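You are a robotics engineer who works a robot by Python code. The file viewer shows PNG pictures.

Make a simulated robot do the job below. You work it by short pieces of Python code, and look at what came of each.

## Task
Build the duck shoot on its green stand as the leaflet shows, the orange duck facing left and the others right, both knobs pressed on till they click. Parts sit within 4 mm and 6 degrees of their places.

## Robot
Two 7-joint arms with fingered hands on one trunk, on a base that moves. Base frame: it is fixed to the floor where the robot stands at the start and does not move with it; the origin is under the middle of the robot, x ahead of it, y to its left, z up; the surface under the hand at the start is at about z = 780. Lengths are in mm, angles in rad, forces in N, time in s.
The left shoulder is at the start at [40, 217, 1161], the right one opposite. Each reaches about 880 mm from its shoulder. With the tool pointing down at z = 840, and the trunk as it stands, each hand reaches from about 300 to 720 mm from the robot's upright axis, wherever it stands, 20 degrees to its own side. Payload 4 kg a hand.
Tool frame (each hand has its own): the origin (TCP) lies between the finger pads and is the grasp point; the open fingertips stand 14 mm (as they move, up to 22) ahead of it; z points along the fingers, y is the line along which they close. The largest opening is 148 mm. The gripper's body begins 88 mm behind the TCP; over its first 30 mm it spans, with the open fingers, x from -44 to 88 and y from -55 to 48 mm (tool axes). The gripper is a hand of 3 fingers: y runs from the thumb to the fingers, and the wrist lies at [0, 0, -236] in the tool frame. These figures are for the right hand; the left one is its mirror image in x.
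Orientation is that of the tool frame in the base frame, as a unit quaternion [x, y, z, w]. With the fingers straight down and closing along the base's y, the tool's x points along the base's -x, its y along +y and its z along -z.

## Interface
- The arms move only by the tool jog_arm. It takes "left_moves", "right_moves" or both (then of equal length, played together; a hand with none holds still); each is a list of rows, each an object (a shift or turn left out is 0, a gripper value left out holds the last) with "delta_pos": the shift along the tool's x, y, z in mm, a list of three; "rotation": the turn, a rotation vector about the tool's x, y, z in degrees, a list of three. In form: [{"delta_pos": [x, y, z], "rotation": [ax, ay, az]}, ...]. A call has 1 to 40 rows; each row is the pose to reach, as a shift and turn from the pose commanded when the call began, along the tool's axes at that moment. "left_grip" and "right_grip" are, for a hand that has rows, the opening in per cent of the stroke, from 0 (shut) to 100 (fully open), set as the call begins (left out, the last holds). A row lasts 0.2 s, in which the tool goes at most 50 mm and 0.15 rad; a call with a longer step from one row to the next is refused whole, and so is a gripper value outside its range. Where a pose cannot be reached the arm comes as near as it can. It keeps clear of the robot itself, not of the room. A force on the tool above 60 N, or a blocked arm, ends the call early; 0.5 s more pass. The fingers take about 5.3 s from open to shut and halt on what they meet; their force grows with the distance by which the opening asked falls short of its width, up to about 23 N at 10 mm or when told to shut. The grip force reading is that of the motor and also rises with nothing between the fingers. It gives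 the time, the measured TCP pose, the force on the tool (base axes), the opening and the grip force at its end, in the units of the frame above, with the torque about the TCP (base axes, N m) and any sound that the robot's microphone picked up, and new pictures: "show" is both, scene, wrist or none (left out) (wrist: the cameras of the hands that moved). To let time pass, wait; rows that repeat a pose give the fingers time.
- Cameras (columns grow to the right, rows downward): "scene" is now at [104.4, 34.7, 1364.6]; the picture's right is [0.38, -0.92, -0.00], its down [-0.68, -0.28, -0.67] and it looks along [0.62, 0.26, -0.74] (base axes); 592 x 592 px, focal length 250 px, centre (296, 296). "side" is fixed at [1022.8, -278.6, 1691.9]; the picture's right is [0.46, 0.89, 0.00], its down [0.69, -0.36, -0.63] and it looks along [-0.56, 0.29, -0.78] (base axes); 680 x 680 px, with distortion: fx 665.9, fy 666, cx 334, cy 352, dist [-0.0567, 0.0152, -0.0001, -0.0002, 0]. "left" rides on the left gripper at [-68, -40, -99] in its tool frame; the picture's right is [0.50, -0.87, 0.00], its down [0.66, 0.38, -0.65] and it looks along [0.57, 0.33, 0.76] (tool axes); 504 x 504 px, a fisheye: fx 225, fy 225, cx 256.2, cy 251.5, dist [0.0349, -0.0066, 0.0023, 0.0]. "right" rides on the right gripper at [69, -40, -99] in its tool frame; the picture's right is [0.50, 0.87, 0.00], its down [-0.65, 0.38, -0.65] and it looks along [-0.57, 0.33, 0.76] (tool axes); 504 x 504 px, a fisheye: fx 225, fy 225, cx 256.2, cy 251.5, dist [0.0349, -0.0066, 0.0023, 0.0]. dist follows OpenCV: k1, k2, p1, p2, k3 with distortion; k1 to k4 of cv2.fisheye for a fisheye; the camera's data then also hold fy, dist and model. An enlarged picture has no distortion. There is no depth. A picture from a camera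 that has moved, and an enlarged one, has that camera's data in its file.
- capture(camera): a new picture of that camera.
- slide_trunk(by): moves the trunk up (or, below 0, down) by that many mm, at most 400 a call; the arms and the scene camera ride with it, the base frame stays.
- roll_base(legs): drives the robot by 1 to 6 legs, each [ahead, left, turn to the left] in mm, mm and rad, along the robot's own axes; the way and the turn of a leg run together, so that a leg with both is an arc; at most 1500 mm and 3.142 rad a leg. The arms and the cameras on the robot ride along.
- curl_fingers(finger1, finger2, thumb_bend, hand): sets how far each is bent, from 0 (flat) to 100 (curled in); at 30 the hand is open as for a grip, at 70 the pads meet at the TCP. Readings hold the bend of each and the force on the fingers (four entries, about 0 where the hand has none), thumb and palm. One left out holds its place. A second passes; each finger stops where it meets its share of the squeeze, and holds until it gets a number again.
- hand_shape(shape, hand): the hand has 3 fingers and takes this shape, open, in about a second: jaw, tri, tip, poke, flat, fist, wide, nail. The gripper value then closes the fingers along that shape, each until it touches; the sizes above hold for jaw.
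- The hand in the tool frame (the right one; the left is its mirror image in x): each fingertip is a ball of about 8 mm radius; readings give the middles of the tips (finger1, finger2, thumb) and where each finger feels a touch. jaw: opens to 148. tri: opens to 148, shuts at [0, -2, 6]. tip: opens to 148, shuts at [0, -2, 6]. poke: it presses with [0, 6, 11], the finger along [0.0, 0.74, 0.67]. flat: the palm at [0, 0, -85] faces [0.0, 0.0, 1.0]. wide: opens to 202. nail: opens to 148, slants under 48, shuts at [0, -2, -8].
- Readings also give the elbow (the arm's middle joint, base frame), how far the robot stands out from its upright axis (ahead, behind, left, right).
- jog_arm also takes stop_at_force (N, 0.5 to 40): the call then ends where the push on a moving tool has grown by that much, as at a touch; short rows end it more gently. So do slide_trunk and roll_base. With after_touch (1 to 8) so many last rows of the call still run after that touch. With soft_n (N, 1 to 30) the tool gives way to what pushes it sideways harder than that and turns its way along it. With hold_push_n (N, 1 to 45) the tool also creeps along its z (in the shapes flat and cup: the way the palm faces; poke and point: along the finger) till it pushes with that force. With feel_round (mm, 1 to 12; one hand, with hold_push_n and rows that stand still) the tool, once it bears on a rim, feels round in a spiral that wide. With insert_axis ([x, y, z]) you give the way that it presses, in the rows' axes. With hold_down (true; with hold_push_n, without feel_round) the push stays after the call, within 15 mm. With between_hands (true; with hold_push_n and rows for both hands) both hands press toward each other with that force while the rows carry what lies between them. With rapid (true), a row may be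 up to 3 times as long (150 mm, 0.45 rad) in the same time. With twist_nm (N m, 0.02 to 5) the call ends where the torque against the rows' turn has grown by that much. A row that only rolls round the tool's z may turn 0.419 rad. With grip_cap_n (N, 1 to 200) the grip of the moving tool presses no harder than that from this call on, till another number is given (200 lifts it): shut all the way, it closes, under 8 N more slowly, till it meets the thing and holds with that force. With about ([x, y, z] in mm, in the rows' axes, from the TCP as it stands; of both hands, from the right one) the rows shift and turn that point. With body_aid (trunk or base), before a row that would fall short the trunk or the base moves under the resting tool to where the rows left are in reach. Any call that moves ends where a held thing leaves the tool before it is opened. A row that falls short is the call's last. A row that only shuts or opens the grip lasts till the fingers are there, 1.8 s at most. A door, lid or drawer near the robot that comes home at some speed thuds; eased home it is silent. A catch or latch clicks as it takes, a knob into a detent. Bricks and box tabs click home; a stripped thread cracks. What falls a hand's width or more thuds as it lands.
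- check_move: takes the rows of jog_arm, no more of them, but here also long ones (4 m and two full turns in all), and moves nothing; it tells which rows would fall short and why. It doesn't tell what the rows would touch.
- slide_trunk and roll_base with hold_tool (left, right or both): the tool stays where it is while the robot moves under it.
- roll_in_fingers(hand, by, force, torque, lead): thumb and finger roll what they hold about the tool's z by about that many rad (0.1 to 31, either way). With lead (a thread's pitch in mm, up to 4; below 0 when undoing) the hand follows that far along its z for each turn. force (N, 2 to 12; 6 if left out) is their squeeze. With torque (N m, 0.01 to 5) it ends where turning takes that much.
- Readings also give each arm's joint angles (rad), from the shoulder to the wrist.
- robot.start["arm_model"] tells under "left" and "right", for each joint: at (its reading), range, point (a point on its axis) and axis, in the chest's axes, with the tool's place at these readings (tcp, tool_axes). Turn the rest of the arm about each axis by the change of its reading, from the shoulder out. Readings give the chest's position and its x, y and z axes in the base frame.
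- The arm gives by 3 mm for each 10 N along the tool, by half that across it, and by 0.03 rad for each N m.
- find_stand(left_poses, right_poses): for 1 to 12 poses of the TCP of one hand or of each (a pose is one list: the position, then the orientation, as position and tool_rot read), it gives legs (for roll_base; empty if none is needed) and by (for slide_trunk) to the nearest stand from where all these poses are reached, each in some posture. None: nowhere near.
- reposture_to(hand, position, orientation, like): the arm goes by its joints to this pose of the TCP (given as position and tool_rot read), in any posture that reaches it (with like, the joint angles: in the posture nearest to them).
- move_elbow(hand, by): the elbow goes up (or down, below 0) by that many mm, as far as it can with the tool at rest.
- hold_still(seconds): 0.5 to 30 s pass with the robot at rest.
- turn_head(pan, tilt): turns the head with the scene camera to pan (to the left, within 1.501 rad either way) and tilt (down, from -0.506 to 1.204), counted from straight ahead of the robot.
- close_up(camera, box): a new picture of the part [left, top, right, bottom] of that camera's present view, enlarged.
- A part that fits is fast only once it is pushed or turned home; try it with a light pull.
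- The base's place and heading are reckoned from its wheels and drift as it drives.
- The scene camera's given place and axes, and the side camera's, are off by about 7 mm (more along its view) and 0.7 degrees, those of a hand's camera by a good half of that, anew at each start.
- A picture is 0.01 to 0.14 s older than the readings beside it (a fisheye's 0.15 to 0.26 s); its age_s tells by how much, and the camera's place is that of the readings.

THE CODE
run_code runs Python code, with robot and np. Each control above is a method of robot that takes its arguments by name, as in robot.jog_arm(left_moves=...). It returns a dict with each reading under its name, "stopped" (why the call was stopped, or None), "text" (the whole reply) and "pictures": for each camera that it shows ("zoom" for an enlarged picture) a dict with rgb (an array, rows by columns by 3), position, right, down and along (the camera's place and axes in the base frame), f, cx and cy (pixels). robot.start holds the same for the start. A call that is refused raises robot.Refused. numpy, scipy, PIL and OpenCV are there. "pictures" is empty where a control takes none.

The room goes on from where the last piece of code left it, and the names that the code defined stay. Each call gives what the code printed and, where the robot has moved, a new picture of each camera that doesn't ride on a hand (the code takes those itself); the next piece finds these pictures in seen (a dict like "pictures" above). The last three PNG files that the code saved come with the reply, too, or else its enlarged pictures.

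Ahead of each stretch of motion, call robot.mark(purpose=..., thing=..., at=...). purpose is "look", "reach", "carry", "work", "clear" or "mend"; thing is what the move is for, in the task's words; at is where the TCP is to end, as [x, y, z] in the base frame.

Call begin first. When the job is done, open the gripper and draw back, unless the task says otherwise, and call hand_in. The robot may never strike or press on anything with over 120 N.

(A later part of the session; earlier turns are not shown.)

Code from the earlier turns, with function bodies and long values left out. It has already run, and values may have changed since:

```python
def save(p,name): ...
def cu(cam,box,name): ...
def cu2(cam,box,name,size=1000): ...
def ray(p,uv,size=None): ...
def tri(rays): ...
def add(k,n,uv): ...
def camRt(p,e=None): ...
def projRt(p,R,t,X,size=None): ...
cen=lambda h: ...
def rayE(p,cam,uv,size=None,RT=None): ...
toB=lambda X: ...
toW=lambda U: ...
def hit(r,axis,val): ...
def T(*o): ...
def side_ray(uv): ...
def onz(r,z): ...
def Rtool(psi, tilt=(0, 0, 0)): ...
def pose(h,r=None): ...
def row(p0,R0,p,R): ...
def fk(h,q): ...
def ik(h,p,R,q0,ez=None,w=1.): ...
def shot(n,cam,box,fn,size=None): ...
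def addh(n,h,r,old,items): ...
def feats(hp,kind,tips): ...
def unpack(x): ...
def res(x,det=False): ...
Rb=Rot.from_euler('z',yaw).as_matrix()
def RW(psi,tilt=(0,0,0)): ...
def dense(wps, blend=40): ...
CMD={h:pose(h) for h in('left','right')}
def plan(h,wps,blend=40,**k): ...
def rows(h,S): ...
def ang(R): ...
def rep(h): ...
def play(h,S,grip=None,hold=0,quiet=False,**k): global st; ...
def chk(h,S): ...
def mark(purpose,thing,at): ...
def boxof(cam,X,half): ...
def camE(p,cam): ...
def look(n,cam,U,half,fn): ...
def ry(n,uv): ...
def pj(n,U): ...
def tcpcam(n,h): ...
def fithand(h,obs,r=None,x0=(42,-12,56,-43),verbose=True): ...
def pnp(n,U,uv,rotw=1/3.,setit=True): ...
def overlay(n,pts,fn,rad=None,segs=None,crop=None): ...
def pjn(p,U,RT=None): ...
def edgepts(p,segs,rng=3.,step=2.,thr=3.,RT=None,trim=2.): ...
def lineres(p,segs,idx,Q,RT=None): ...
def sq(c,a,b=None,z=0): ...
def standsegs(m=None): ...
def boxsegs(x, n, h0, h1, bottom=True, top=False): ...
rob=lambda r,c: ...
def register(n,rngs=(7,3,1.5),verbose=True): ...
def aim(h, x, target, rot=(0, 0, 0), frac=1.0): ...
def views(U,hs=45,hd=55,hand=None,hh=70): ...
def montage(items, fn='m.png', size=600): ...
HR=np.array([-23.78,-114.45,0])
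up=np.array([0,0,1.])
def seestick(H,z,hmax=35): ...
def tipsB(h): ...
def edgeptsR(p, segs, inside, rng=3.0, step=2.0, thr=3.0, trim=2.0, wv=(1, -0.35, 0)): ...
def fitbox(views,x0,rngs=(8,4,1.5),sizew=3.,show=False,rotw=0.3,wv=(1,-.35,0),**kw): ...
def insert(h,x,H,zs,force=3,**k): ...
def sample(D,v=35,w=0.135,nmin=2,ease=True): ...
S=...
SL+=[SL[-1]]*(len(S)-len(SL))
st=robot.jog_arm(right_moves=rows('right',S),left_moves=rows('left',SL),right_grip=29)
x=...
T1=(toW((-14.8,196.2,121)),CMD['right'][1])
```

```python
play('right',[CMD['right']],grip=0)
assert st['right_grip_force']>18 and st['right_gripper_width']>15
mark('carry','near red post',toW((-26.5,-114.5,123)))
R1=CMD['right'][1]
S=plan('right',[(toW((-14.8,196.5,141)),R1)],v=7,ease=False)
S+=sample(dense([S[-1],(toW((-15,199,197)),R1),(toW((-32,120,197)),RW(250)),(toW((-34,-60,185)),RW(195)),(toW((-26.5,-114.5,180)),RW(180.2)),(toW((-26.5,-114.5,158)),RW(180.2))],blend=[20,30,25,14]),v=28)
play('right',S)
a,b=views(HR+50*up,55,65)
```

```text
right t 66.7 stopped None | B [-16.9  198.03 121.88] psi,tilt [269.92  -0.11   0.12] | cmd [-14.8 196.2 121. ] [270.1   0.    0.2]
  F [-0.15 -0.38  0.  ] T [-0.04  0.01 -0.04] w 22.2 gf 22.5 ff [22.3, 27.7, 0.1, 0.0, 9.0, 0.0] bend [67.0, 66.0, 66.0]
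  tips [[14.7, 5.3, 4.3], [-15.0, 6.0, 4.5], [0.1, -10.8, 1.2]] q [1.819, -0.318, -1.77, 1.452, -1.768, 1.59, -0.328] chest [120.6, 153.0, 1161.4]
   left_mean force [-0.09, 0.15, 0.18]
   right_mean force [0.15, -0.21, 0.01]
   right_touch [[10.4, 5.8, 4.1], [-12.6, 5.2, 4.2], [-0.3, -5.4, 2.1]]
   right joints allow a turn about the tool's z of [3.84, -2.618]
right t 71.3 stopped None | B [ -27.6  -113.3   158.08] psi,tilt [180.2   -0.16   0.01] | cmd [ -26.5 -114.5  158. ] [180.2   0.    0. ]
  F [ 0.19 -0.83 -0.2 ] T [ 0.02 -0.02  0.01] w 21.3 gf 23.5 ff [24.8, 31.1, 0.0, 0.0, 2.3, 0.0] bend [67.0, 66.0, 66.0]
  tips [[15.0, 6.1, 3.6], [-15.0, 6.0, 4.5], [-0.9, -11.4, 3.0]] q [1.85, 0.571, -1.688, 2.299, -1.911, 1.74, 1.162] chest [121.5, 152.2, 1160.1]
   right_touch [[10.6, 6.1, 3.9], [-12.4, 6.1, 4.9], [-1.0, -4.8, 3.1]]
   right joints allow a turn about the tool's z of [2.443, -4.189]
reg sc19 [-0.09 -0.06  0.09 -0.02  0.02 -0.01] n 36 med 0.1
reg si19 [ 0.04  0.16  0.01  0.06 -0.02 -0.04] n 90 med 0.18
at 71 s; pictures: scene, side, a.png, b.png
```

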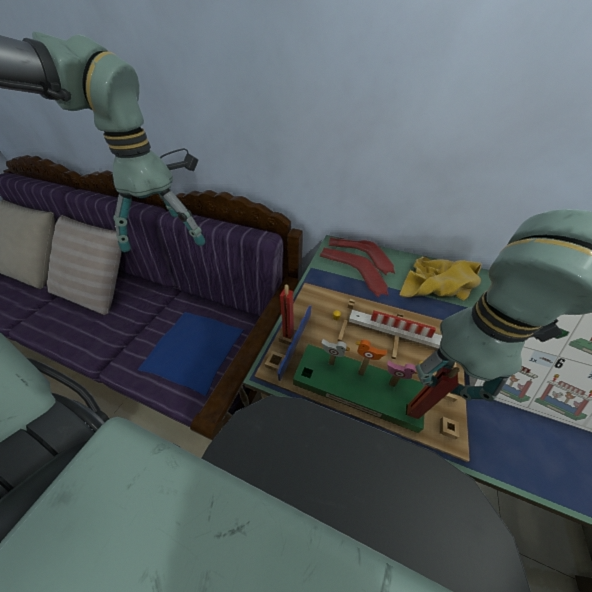

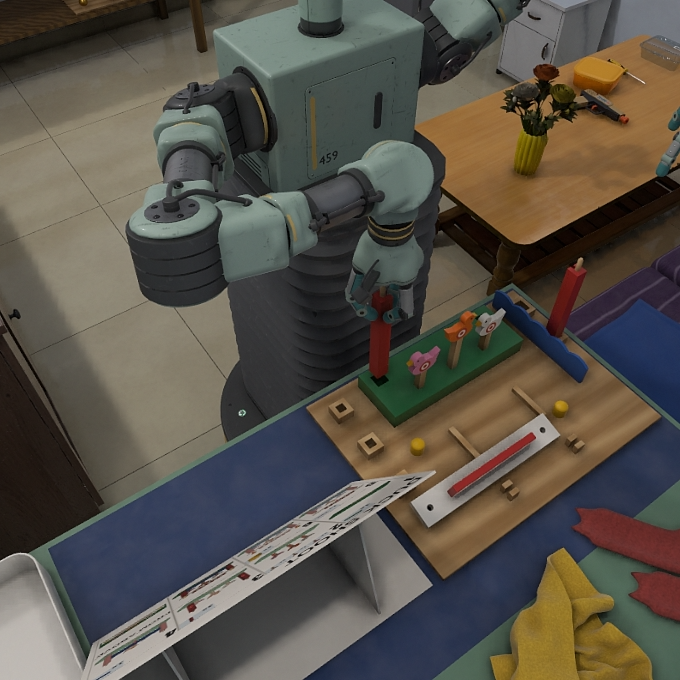

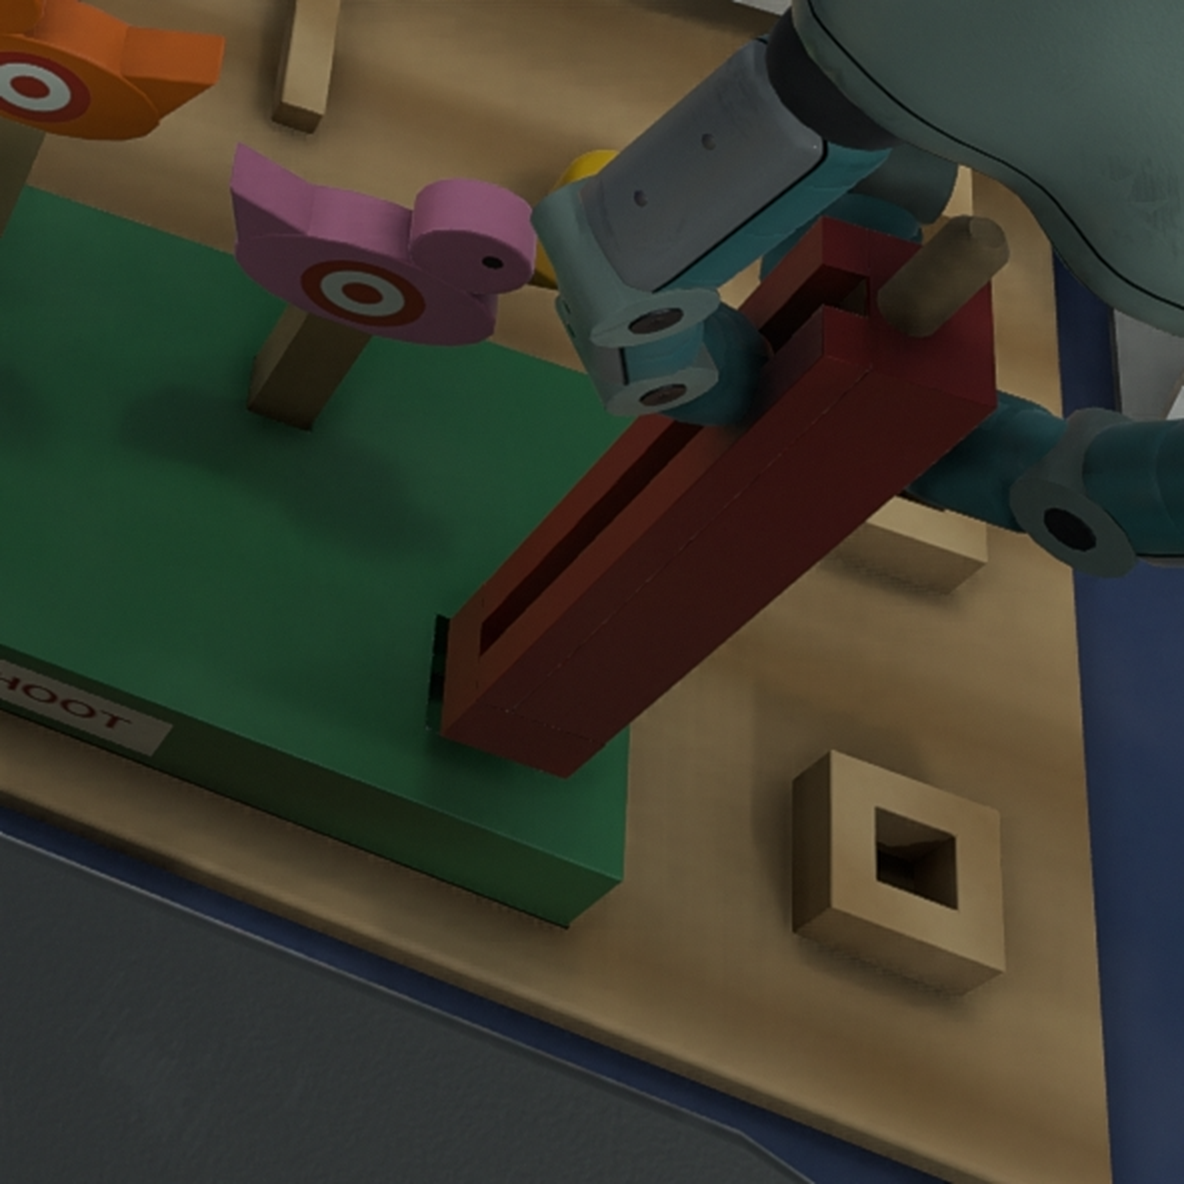

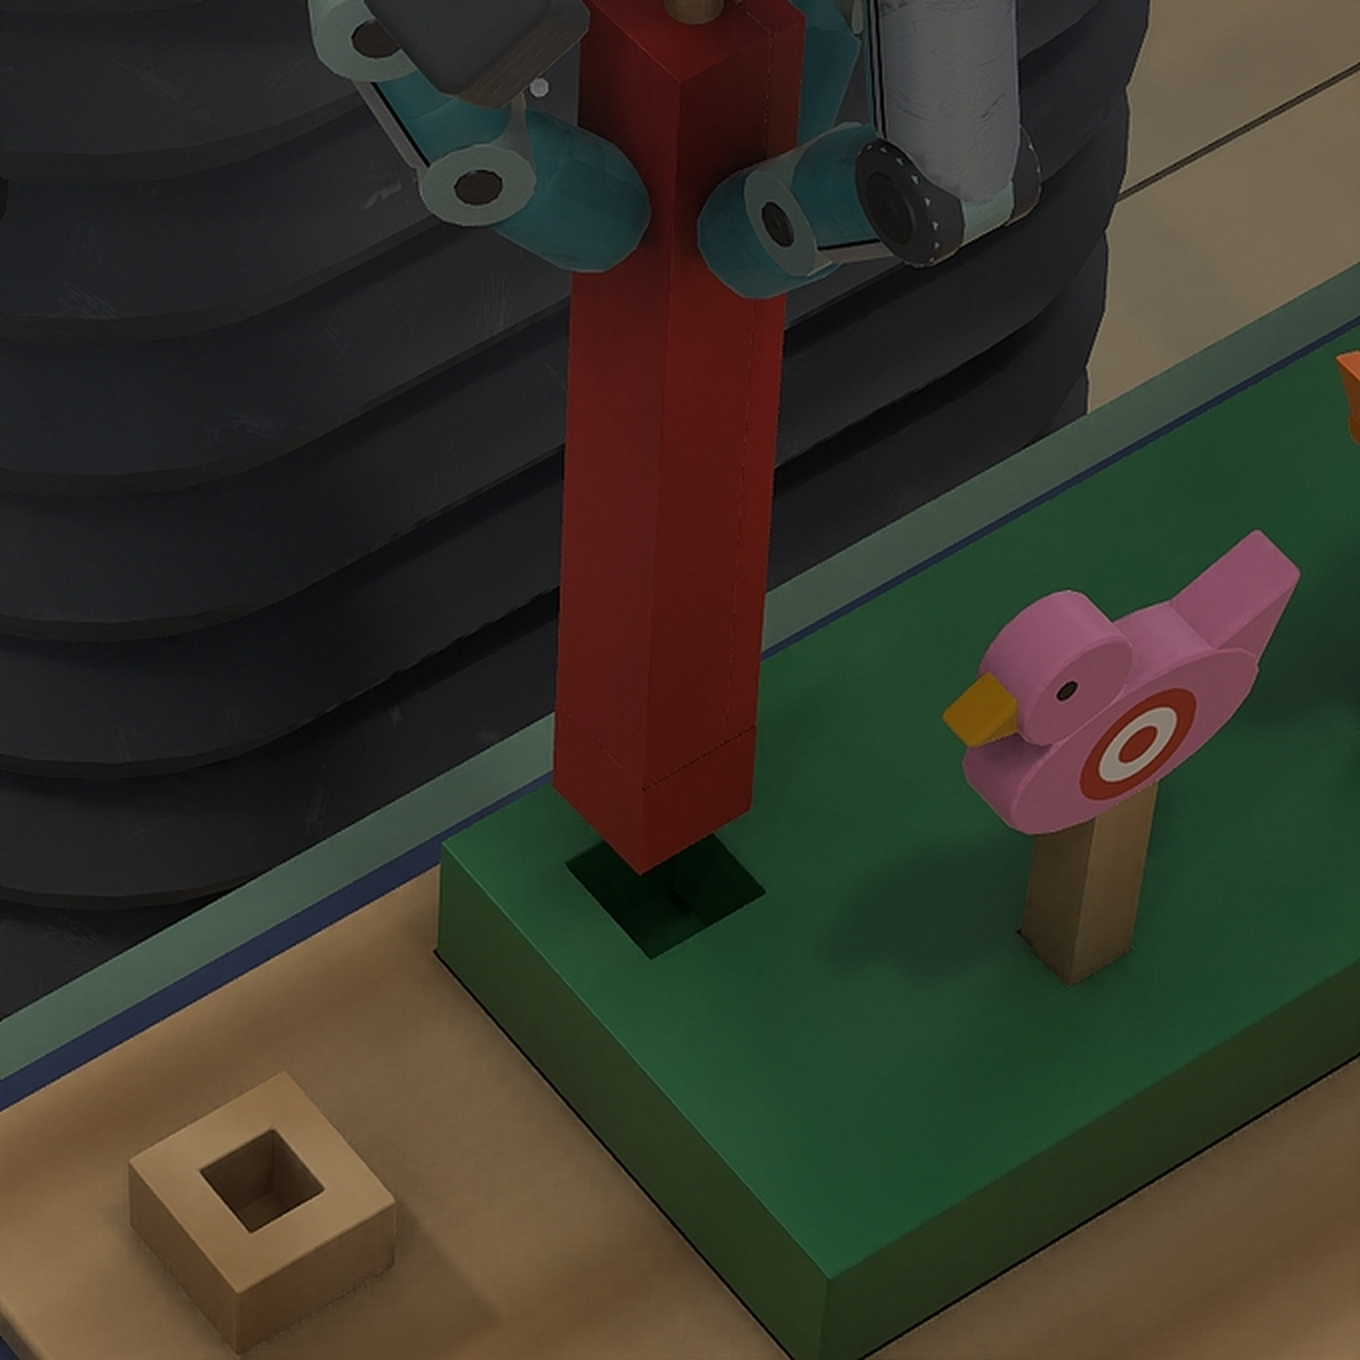

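```python
c,e=T((a,(567,779)),(b,(553,784))); print(c,e)
x1=fitbox({a:(0,90),b:(0,110)},np.r_[c+[11,11,0],0,0,0,21.9,21.9],rngs=(12,6,3,1.5),wv=(1,-.8,0),sizew=.3)
montage([(n,HR+50*up,450,boxsegs(x1,n,0,110)[0]) for n in(a,b)],size=700)
```

```text
[ -40.83 -124.42   13.37] [0.22 0.22]
box [ -30.17 -113.19   12.91   -0.01   -1.19    1.13   21.88   21.68] n [176, 179] med 0.09 sd [0.03 0.02 0.04 0.09 0.12 0.17 0.04 0.03]
at 71 s; pictures: m.png
```

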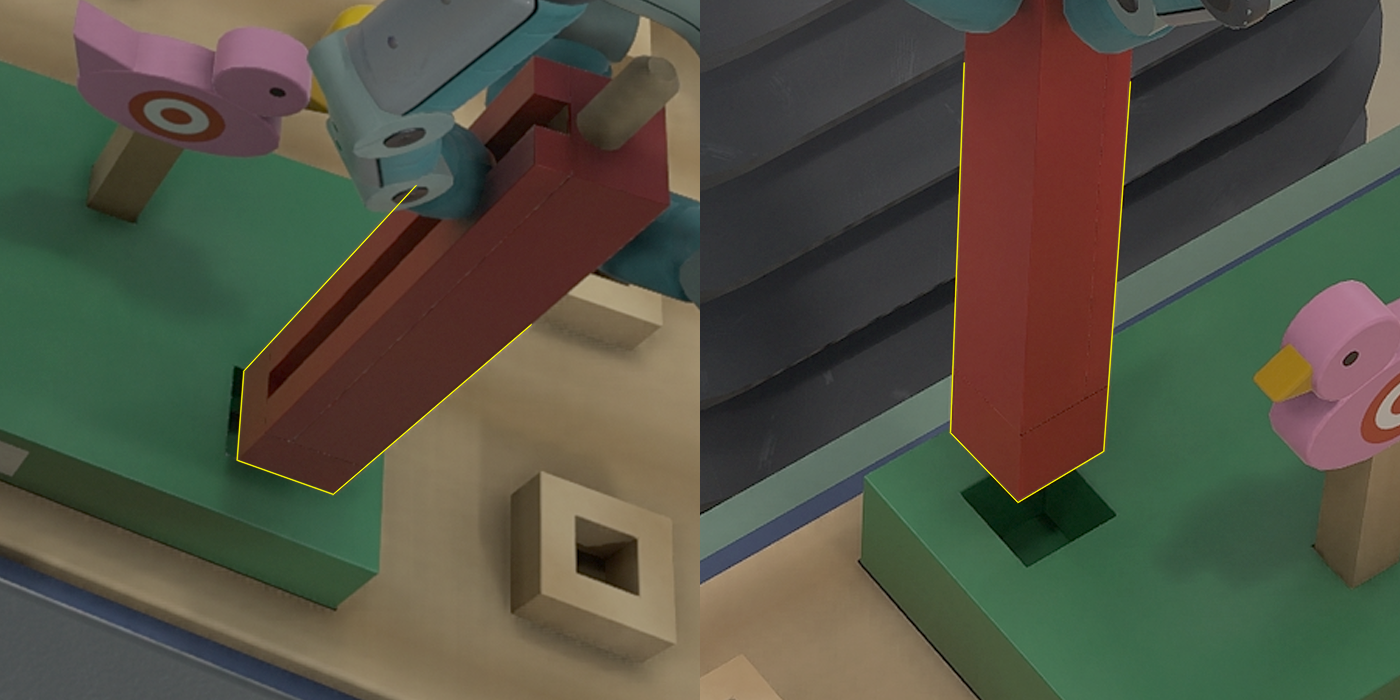

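```python
play('right',plan('right',[aim('right',x1,HR+7*up),aim('right',x1,HR+2.5*up)],v=4,blend=3))
def seepost(H,z=2.5):
    a,b=views(H+50*up,50,60)
    x=fitbox({a:(0,90),b:(0,110)},np.r_[H+z*up,0,0,0,21.9,21.9],wv=(1,-.8,0),sizew=1,rotw=1)
    montage([(n,H+15*up,250,boxsegs(x,n,0,110)[0]) for n in(a,b)],'m0.png'); return x
x1=seepost(HR)
assert np.abs(x1[3:6]).max()<.9 and np.abs(x1[:2]-HR[:2]).max()<1.6
insert('right',x1,HR,[2.2,1.5,.8,0,-1,-3,-6,-9,-12,-15,-18,-21,-23,-24,-25,-26,-27])
a,b=views(HR+45*up); montage([(n,HR+45*up,450,None) for n in(a,b)])
```

```text
right t 73.0 stopped None | B [ -19.26 -115.09  148.08] psi,tilt [178.9    0.17   1.21] | cmd [ -17.09 -115.86  147.5 ] [179.07   0.02   1.19]
  F [ 0.31  0.06 -0.9 ] T [-0.01  0.03  0.03] w 21.5 gf 23.0 ff [24.8, 30.8, 0.0, 0.1, 1.8, 0.0] bend [67.0, 66.0, 66.0]
  tips [[15.0, 6.1, 3.6], [-15.0, 6.0, 4.5], [-0.9, -11.4, 3.0]] q [1.824, 0.579, -1.705, 2.257, -1.916, 1.728, 1.136] chest [121.5, 152.1, 1160.1]
   right_touch [[9.9, 5.7, 3.5], [-11.6, 6.0, 3.8], [0.1, -5.5, 2.9]]
   right joints allow a turn about the tool's z of [2.443, -4.189]
reg sc20 [ 0.19  0.15 -0.21  0.11 -0.01  0.06] n 44 med 0.08
reg si20 [ 0.09  0.18  0.03  0.08 -0.03 -0.06] n 72 med 0.07
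box [ -24.13 -113.61    2.77   -0.51   -1.     -0.26   21.65   21.83] n [177, 184] med 0.13 sd [0.02 0.02 0.04 0.07 0.09 0.14 0.04 0.03]
Traceback (most recent call last):
  File "code43", line 8, in <module>
    assert np.abs(x1[3:6]).max()<.9 and np.abs(x1[:2]-HR[:2]).max()<1.6
           ^^^^^^^^^^^^^^^^^^^^^^^^^^^^^^^^^^^^^^^^^^^^^^^^^^^^^^^^^^^^
AssertionError
at 73 s; pictures: scene, side, m0.png
```

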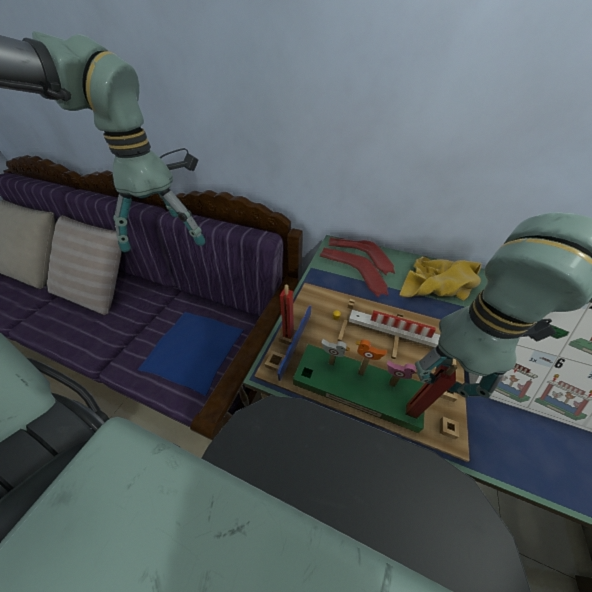

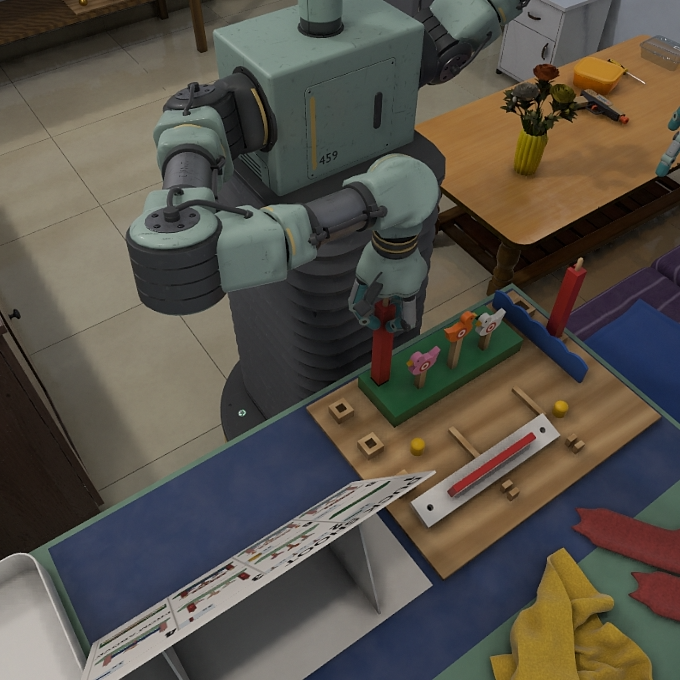

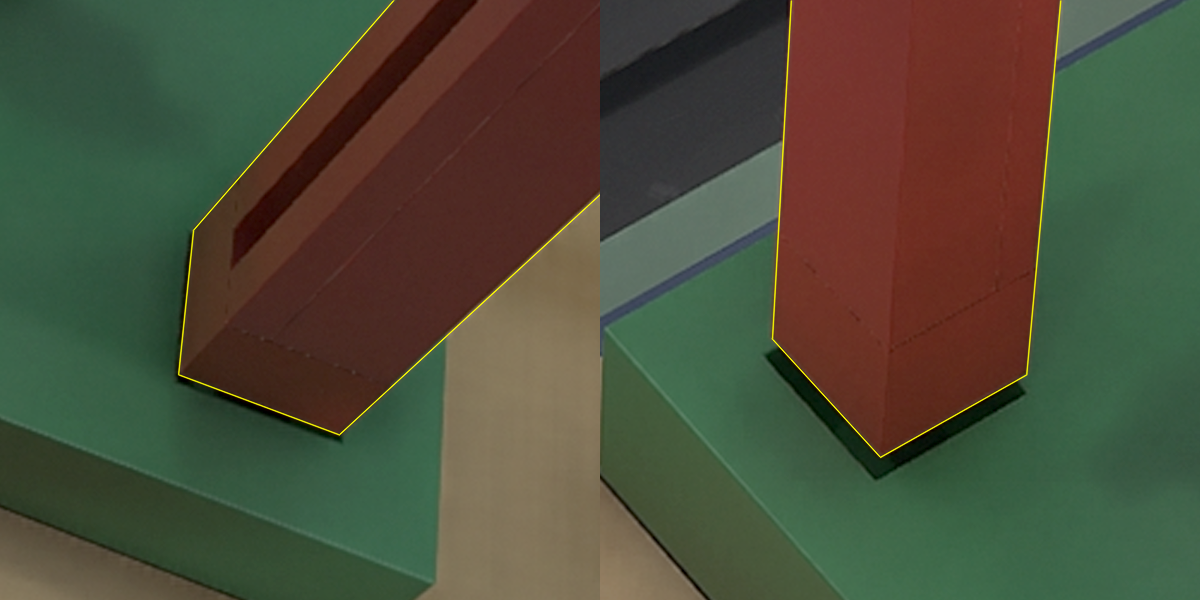

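```python
a,b=views(HR+95*up,55,65,'right',110)
x1=fitbox({a:(0,170.5),b:(0,170.5)},np.r_[x1[:3],0,0,0,21.8,21.8],wv=(1,-.8,0),sizew=1,rotw=1,top=True)
for n,fn in((a,'a.png'),(b,'b.png')): overlay(n,[],fn,segs=boxsegs(x1,n,0,170.5,top=True)[0])
```

```text
reg sc21 [ 0.13  0.12 -0.1   0.06 -0.01  0.09] n 40 med 0.08
reg si21 [ 0.06  0.18  0.05  0.08 -0.01 -0.05] n 66 med 0.05
reg ri21 [-0.01  0.85  1.09  3.77  0.53 -1.26] n 47 med 0.18
Traceback (most recent call last):
  File "code44", line 2, in <module>
    a,b=views(HR+95*up,55,65,'right',110)
    ^^^
ValueError: too many values to unpack (expected 2)
at 73 s; pictures: a.png, b.png, c.png
```

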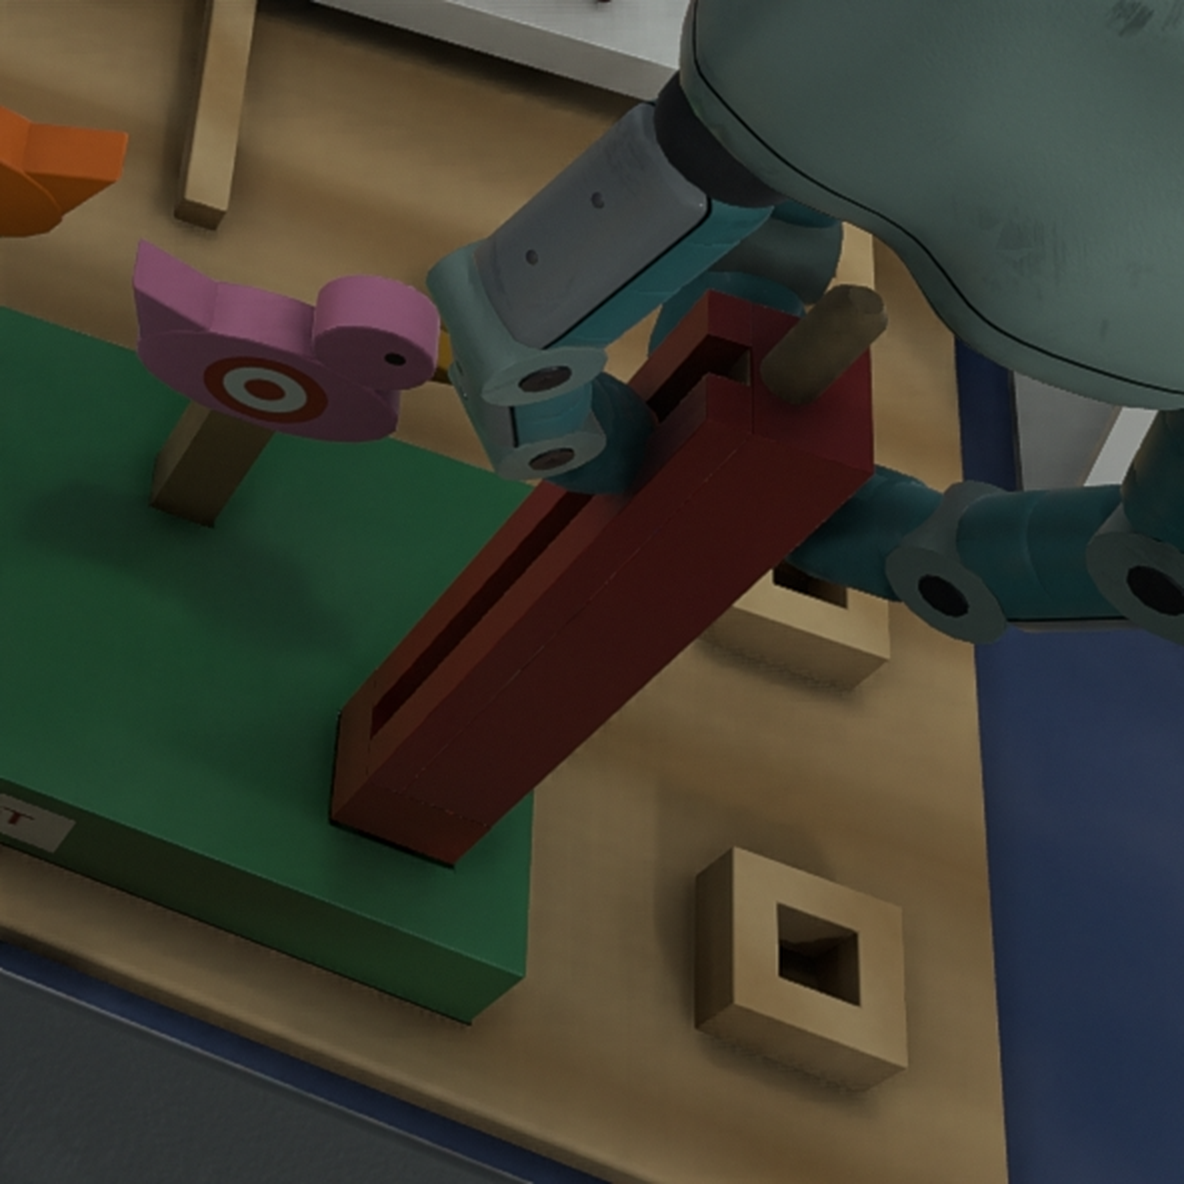

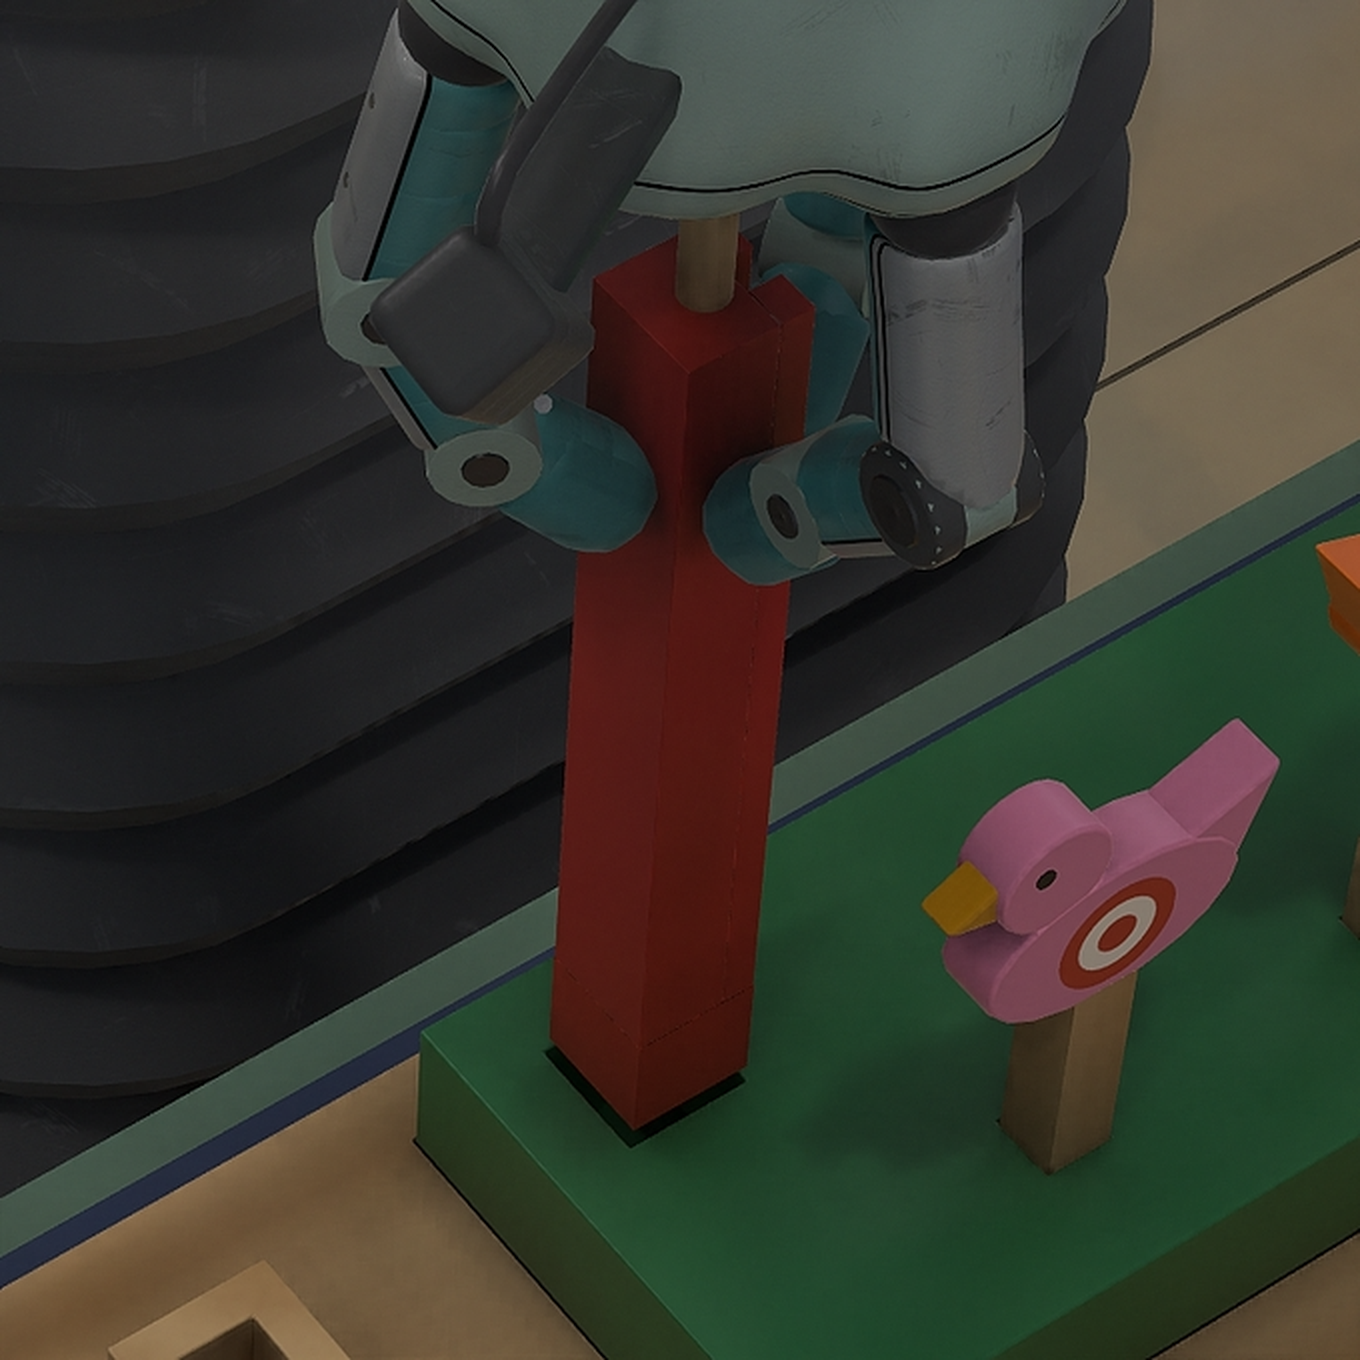

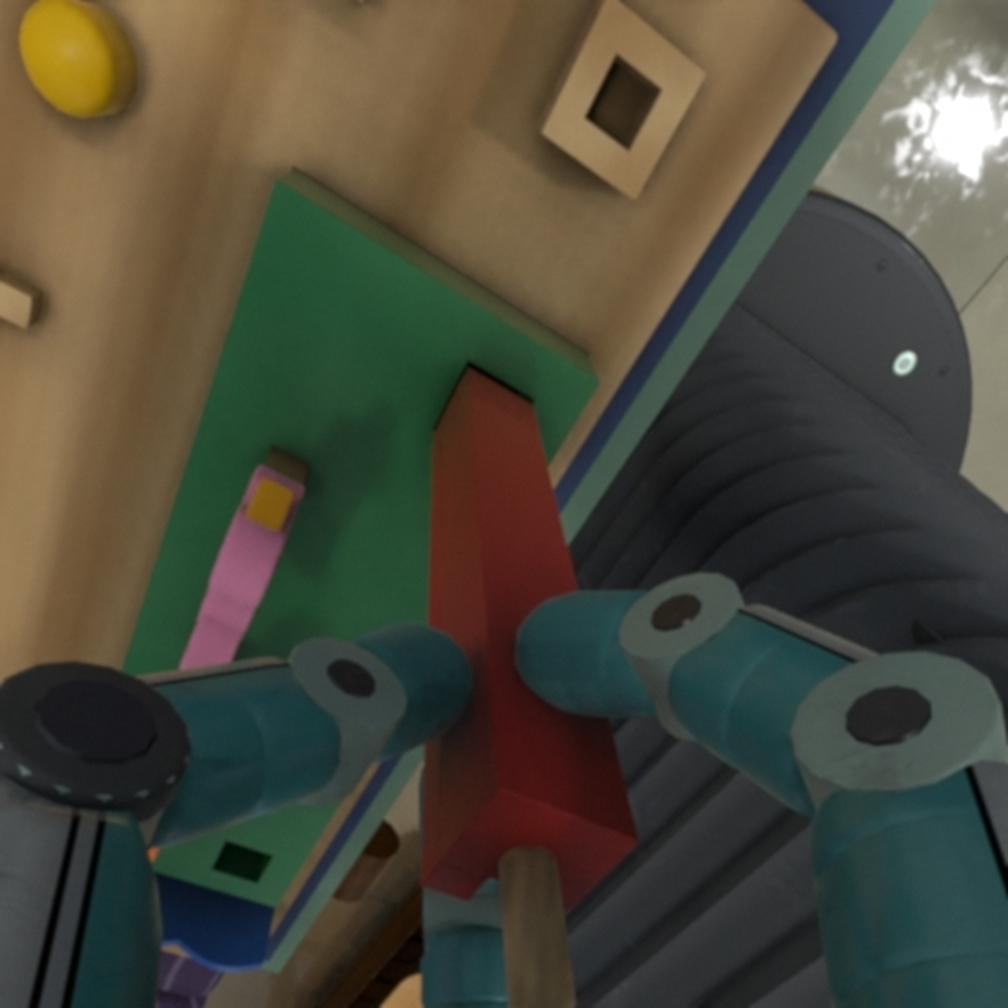

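```python
a,b='sc21','si21'
c1,e1=T((a,(873,471)),(b,(595,281))); c2,e2=T((a,(709,292)),(b,(814,305))); print(c1,e1,c2,e2,(c1+c2)/2)
c3,e3=T((a,(455,863)),(b,(550,1039))); print(c3,e3)
x1b=fitbox({a:(0,170.5),b:(0,170.5)},np.r_[x1[:3],-.3,-.6,0,21.8,21.8],wv=(1,-.8,0),sizew=1,rotw=1,top=True,rngs=(4,2,1.5))
montage([(n,HR+95*up,500,boxsegs(x1b,n,0,170.5,top=True)[0]) for n in(a,b)],size=700)
```

```text
[ -36.3  -123.74  174.03] [0.09 0.09] [ -15.49 -102.09  174.29] [0.03 0.03] [ -25.89 -112.92  174.16]
[ -34.79 -124.81    3.19] [0.11 0.11]
box [ -24.12 -113.68    3.49   -0.26   -0.61   -0.81   22.15   21.77] n [217, 207] med 0.3 sd [0.03 0.03 0.03 0.01 0.01 0.14 0.04 0.04]
at 73 s; pictures: m.png
```

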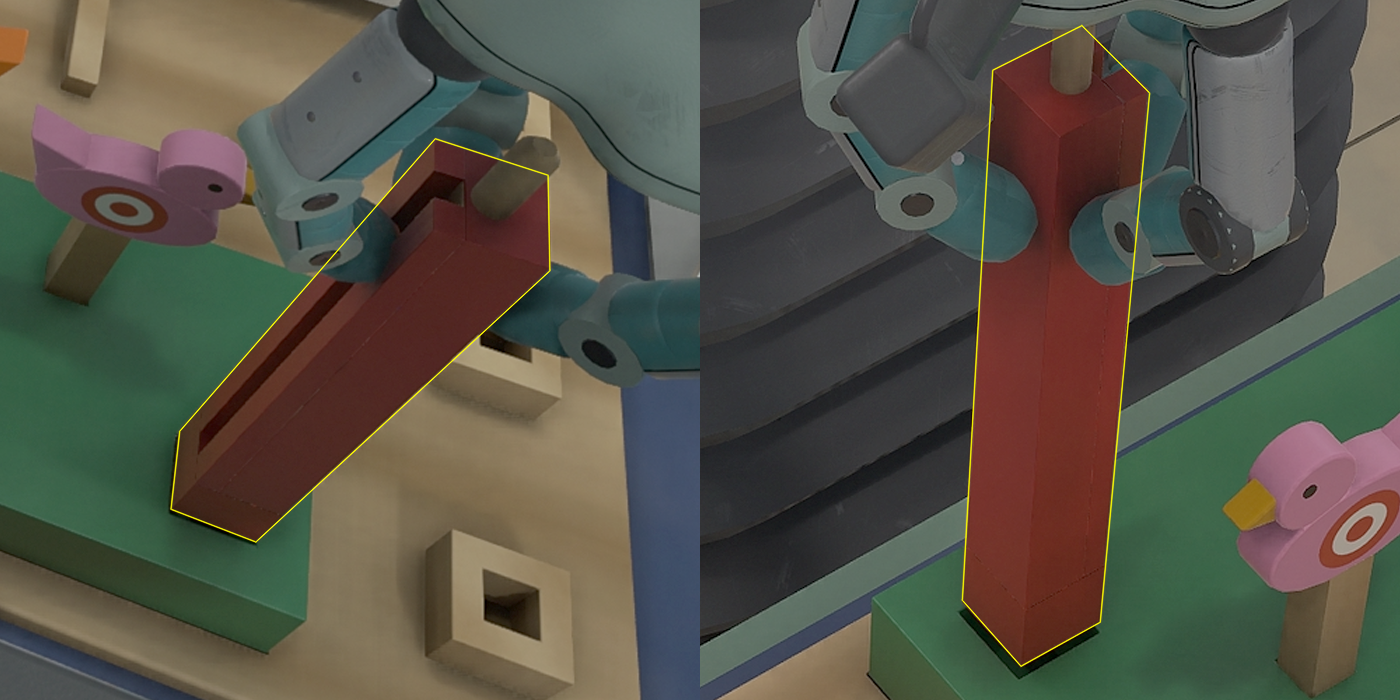

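```python
insert('right',x1,HR,[2.4,1.6,.8,0,-1,-3,-6,-9,-12,-15,-18,-21,-23,-24,-25,-26,-27])
a,b=views(HR+65*up,55,65); montage([(n,HR+65*up,500,None) for n in(a,b)])
```

```text
right t 76.5 stopped stopped in row 15 (right hand): the force on the tool changed by as much as was asked; the commanded pose now lies on the row's line, as far along as the tool got | B [ -18.05 -115.85  123.58] psi,tilt [178.9    0.01   1.22] | cmd [ -16.75 -116.7   123.  ] [179.07   0.02   1.19]
  F [-0.16  0.32  0.4 ] T [-0.02  0.02  0.  ] w 22.0 gf 22.5 ff [26.1, 32.5, 0.0, 0.0, 1.1, 0.0] bend [67.0, 67.0, 66.0]
  tips [[15.0, 6.1, 3.6], [-15.0, 6.0, 4.5], [0.5, -12.2, 2.3]] q [1.775, 0.579, -1.737, 2.262, -1.974, 1.7, 1.159] chest [121.6, 152.0, 1160.1]
   right_touch [[10.6, 6.3, 4.5], [-11.2, 5.7, 4.0], [-0.3, -5.1, 2.8]]
   right joints allow a turn about the tool's z of [2.443, -4.189]
   stopped in row 15 (right hand) the force on the tool changed by as much as was asked; the commanded pose now lies on the row's line, as far along as the tool got
bottom about -21.73117472639626
reg sc22 [ 0.17  0.08 -0.1   0.05 -0.05  0.04] n 16 med 0.13
reg si22 [0. 0. 0. 0. 0. 0.] n 0 med 0.0
at 76 s; pictures: scene, side, m.png
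```

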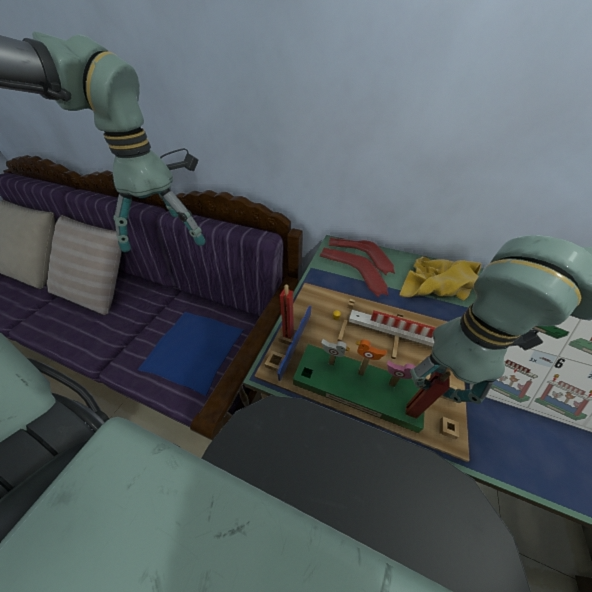

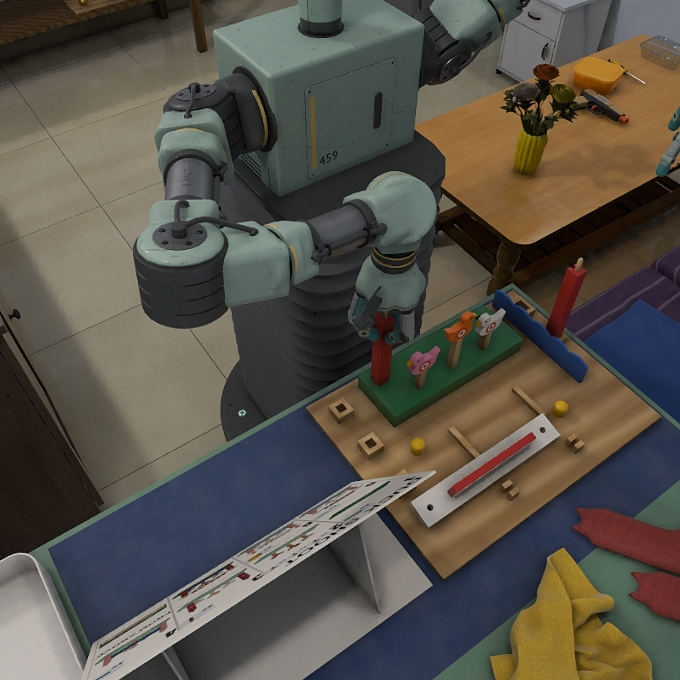

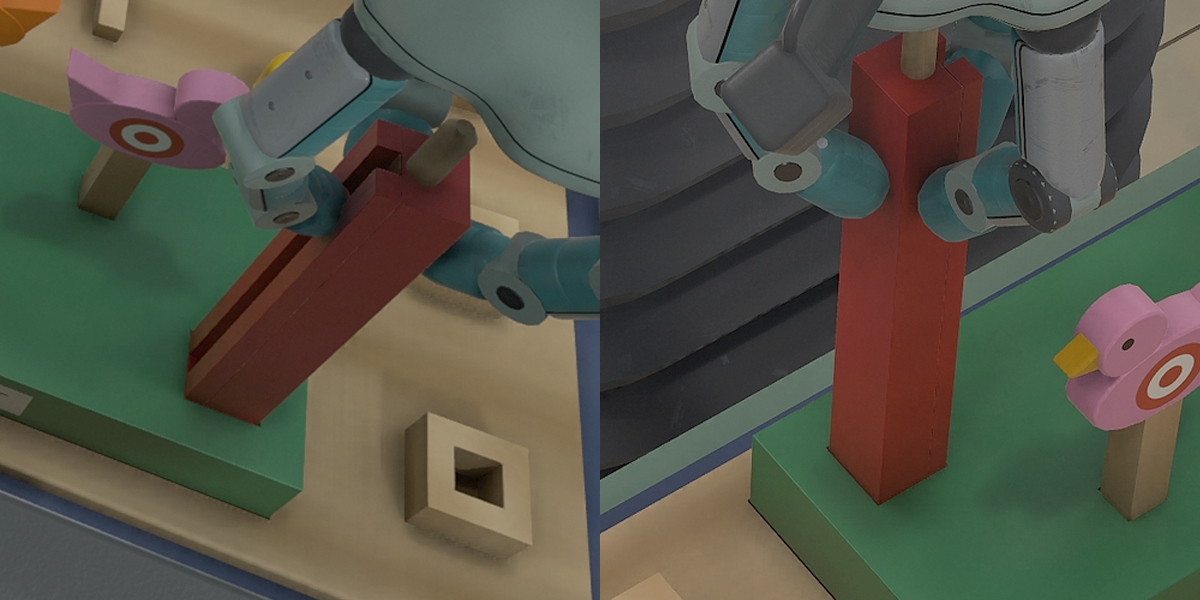

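```python
mark('clear','right red post',toW((-18,-116,215)))
play('right',[CMD['right']],grip=30,quiet=True)
mark('reach','far red post',toW((66,199,121)))
c0=toB(CMD['right'][0])
S=plan('right',[(toW((c0[0]-2,c0[1],235)),CMD['right'][1]),(toW((66,199,230)),RW(180.2)),(toW((66,199,121)),RW(180.2))],blend=[32,35],v=32)
play('right',S)
a,b=views((65,199,110),50,60)
```

```text
right t 82.4 stopped None | B [ 62.97 201.14 123.38] psi,tilt [179.8   -0.02  -0.32] | cmd [ 66. 199. 121.] [180.2   0.    0. ]
  F [-0.66  0.39 -0.1 ] T [-0.01 -0.01  0.  ] w 44.8 gf 0.1 ff [0.0, 0.0, 0.0, 0.1, 0.0, 0.0] bend [58.0, 58.0, 58.0]
  tips [[26.6, 15.1, 5.7], [-25.9, 15.7, 5.7], [-0.7, -30.2, 5.6]] q [1.752, -0.332, -1.761, 1.14, -1.831, 1.698, 0.92] chest [120.8, 154.2, 1159.7]
   right joints allow a turn about the tool's z of [2.443, -3.84]
no edges sc23
no edges si23
at 82 s; pictures: scene, side, a.png, b.png
```

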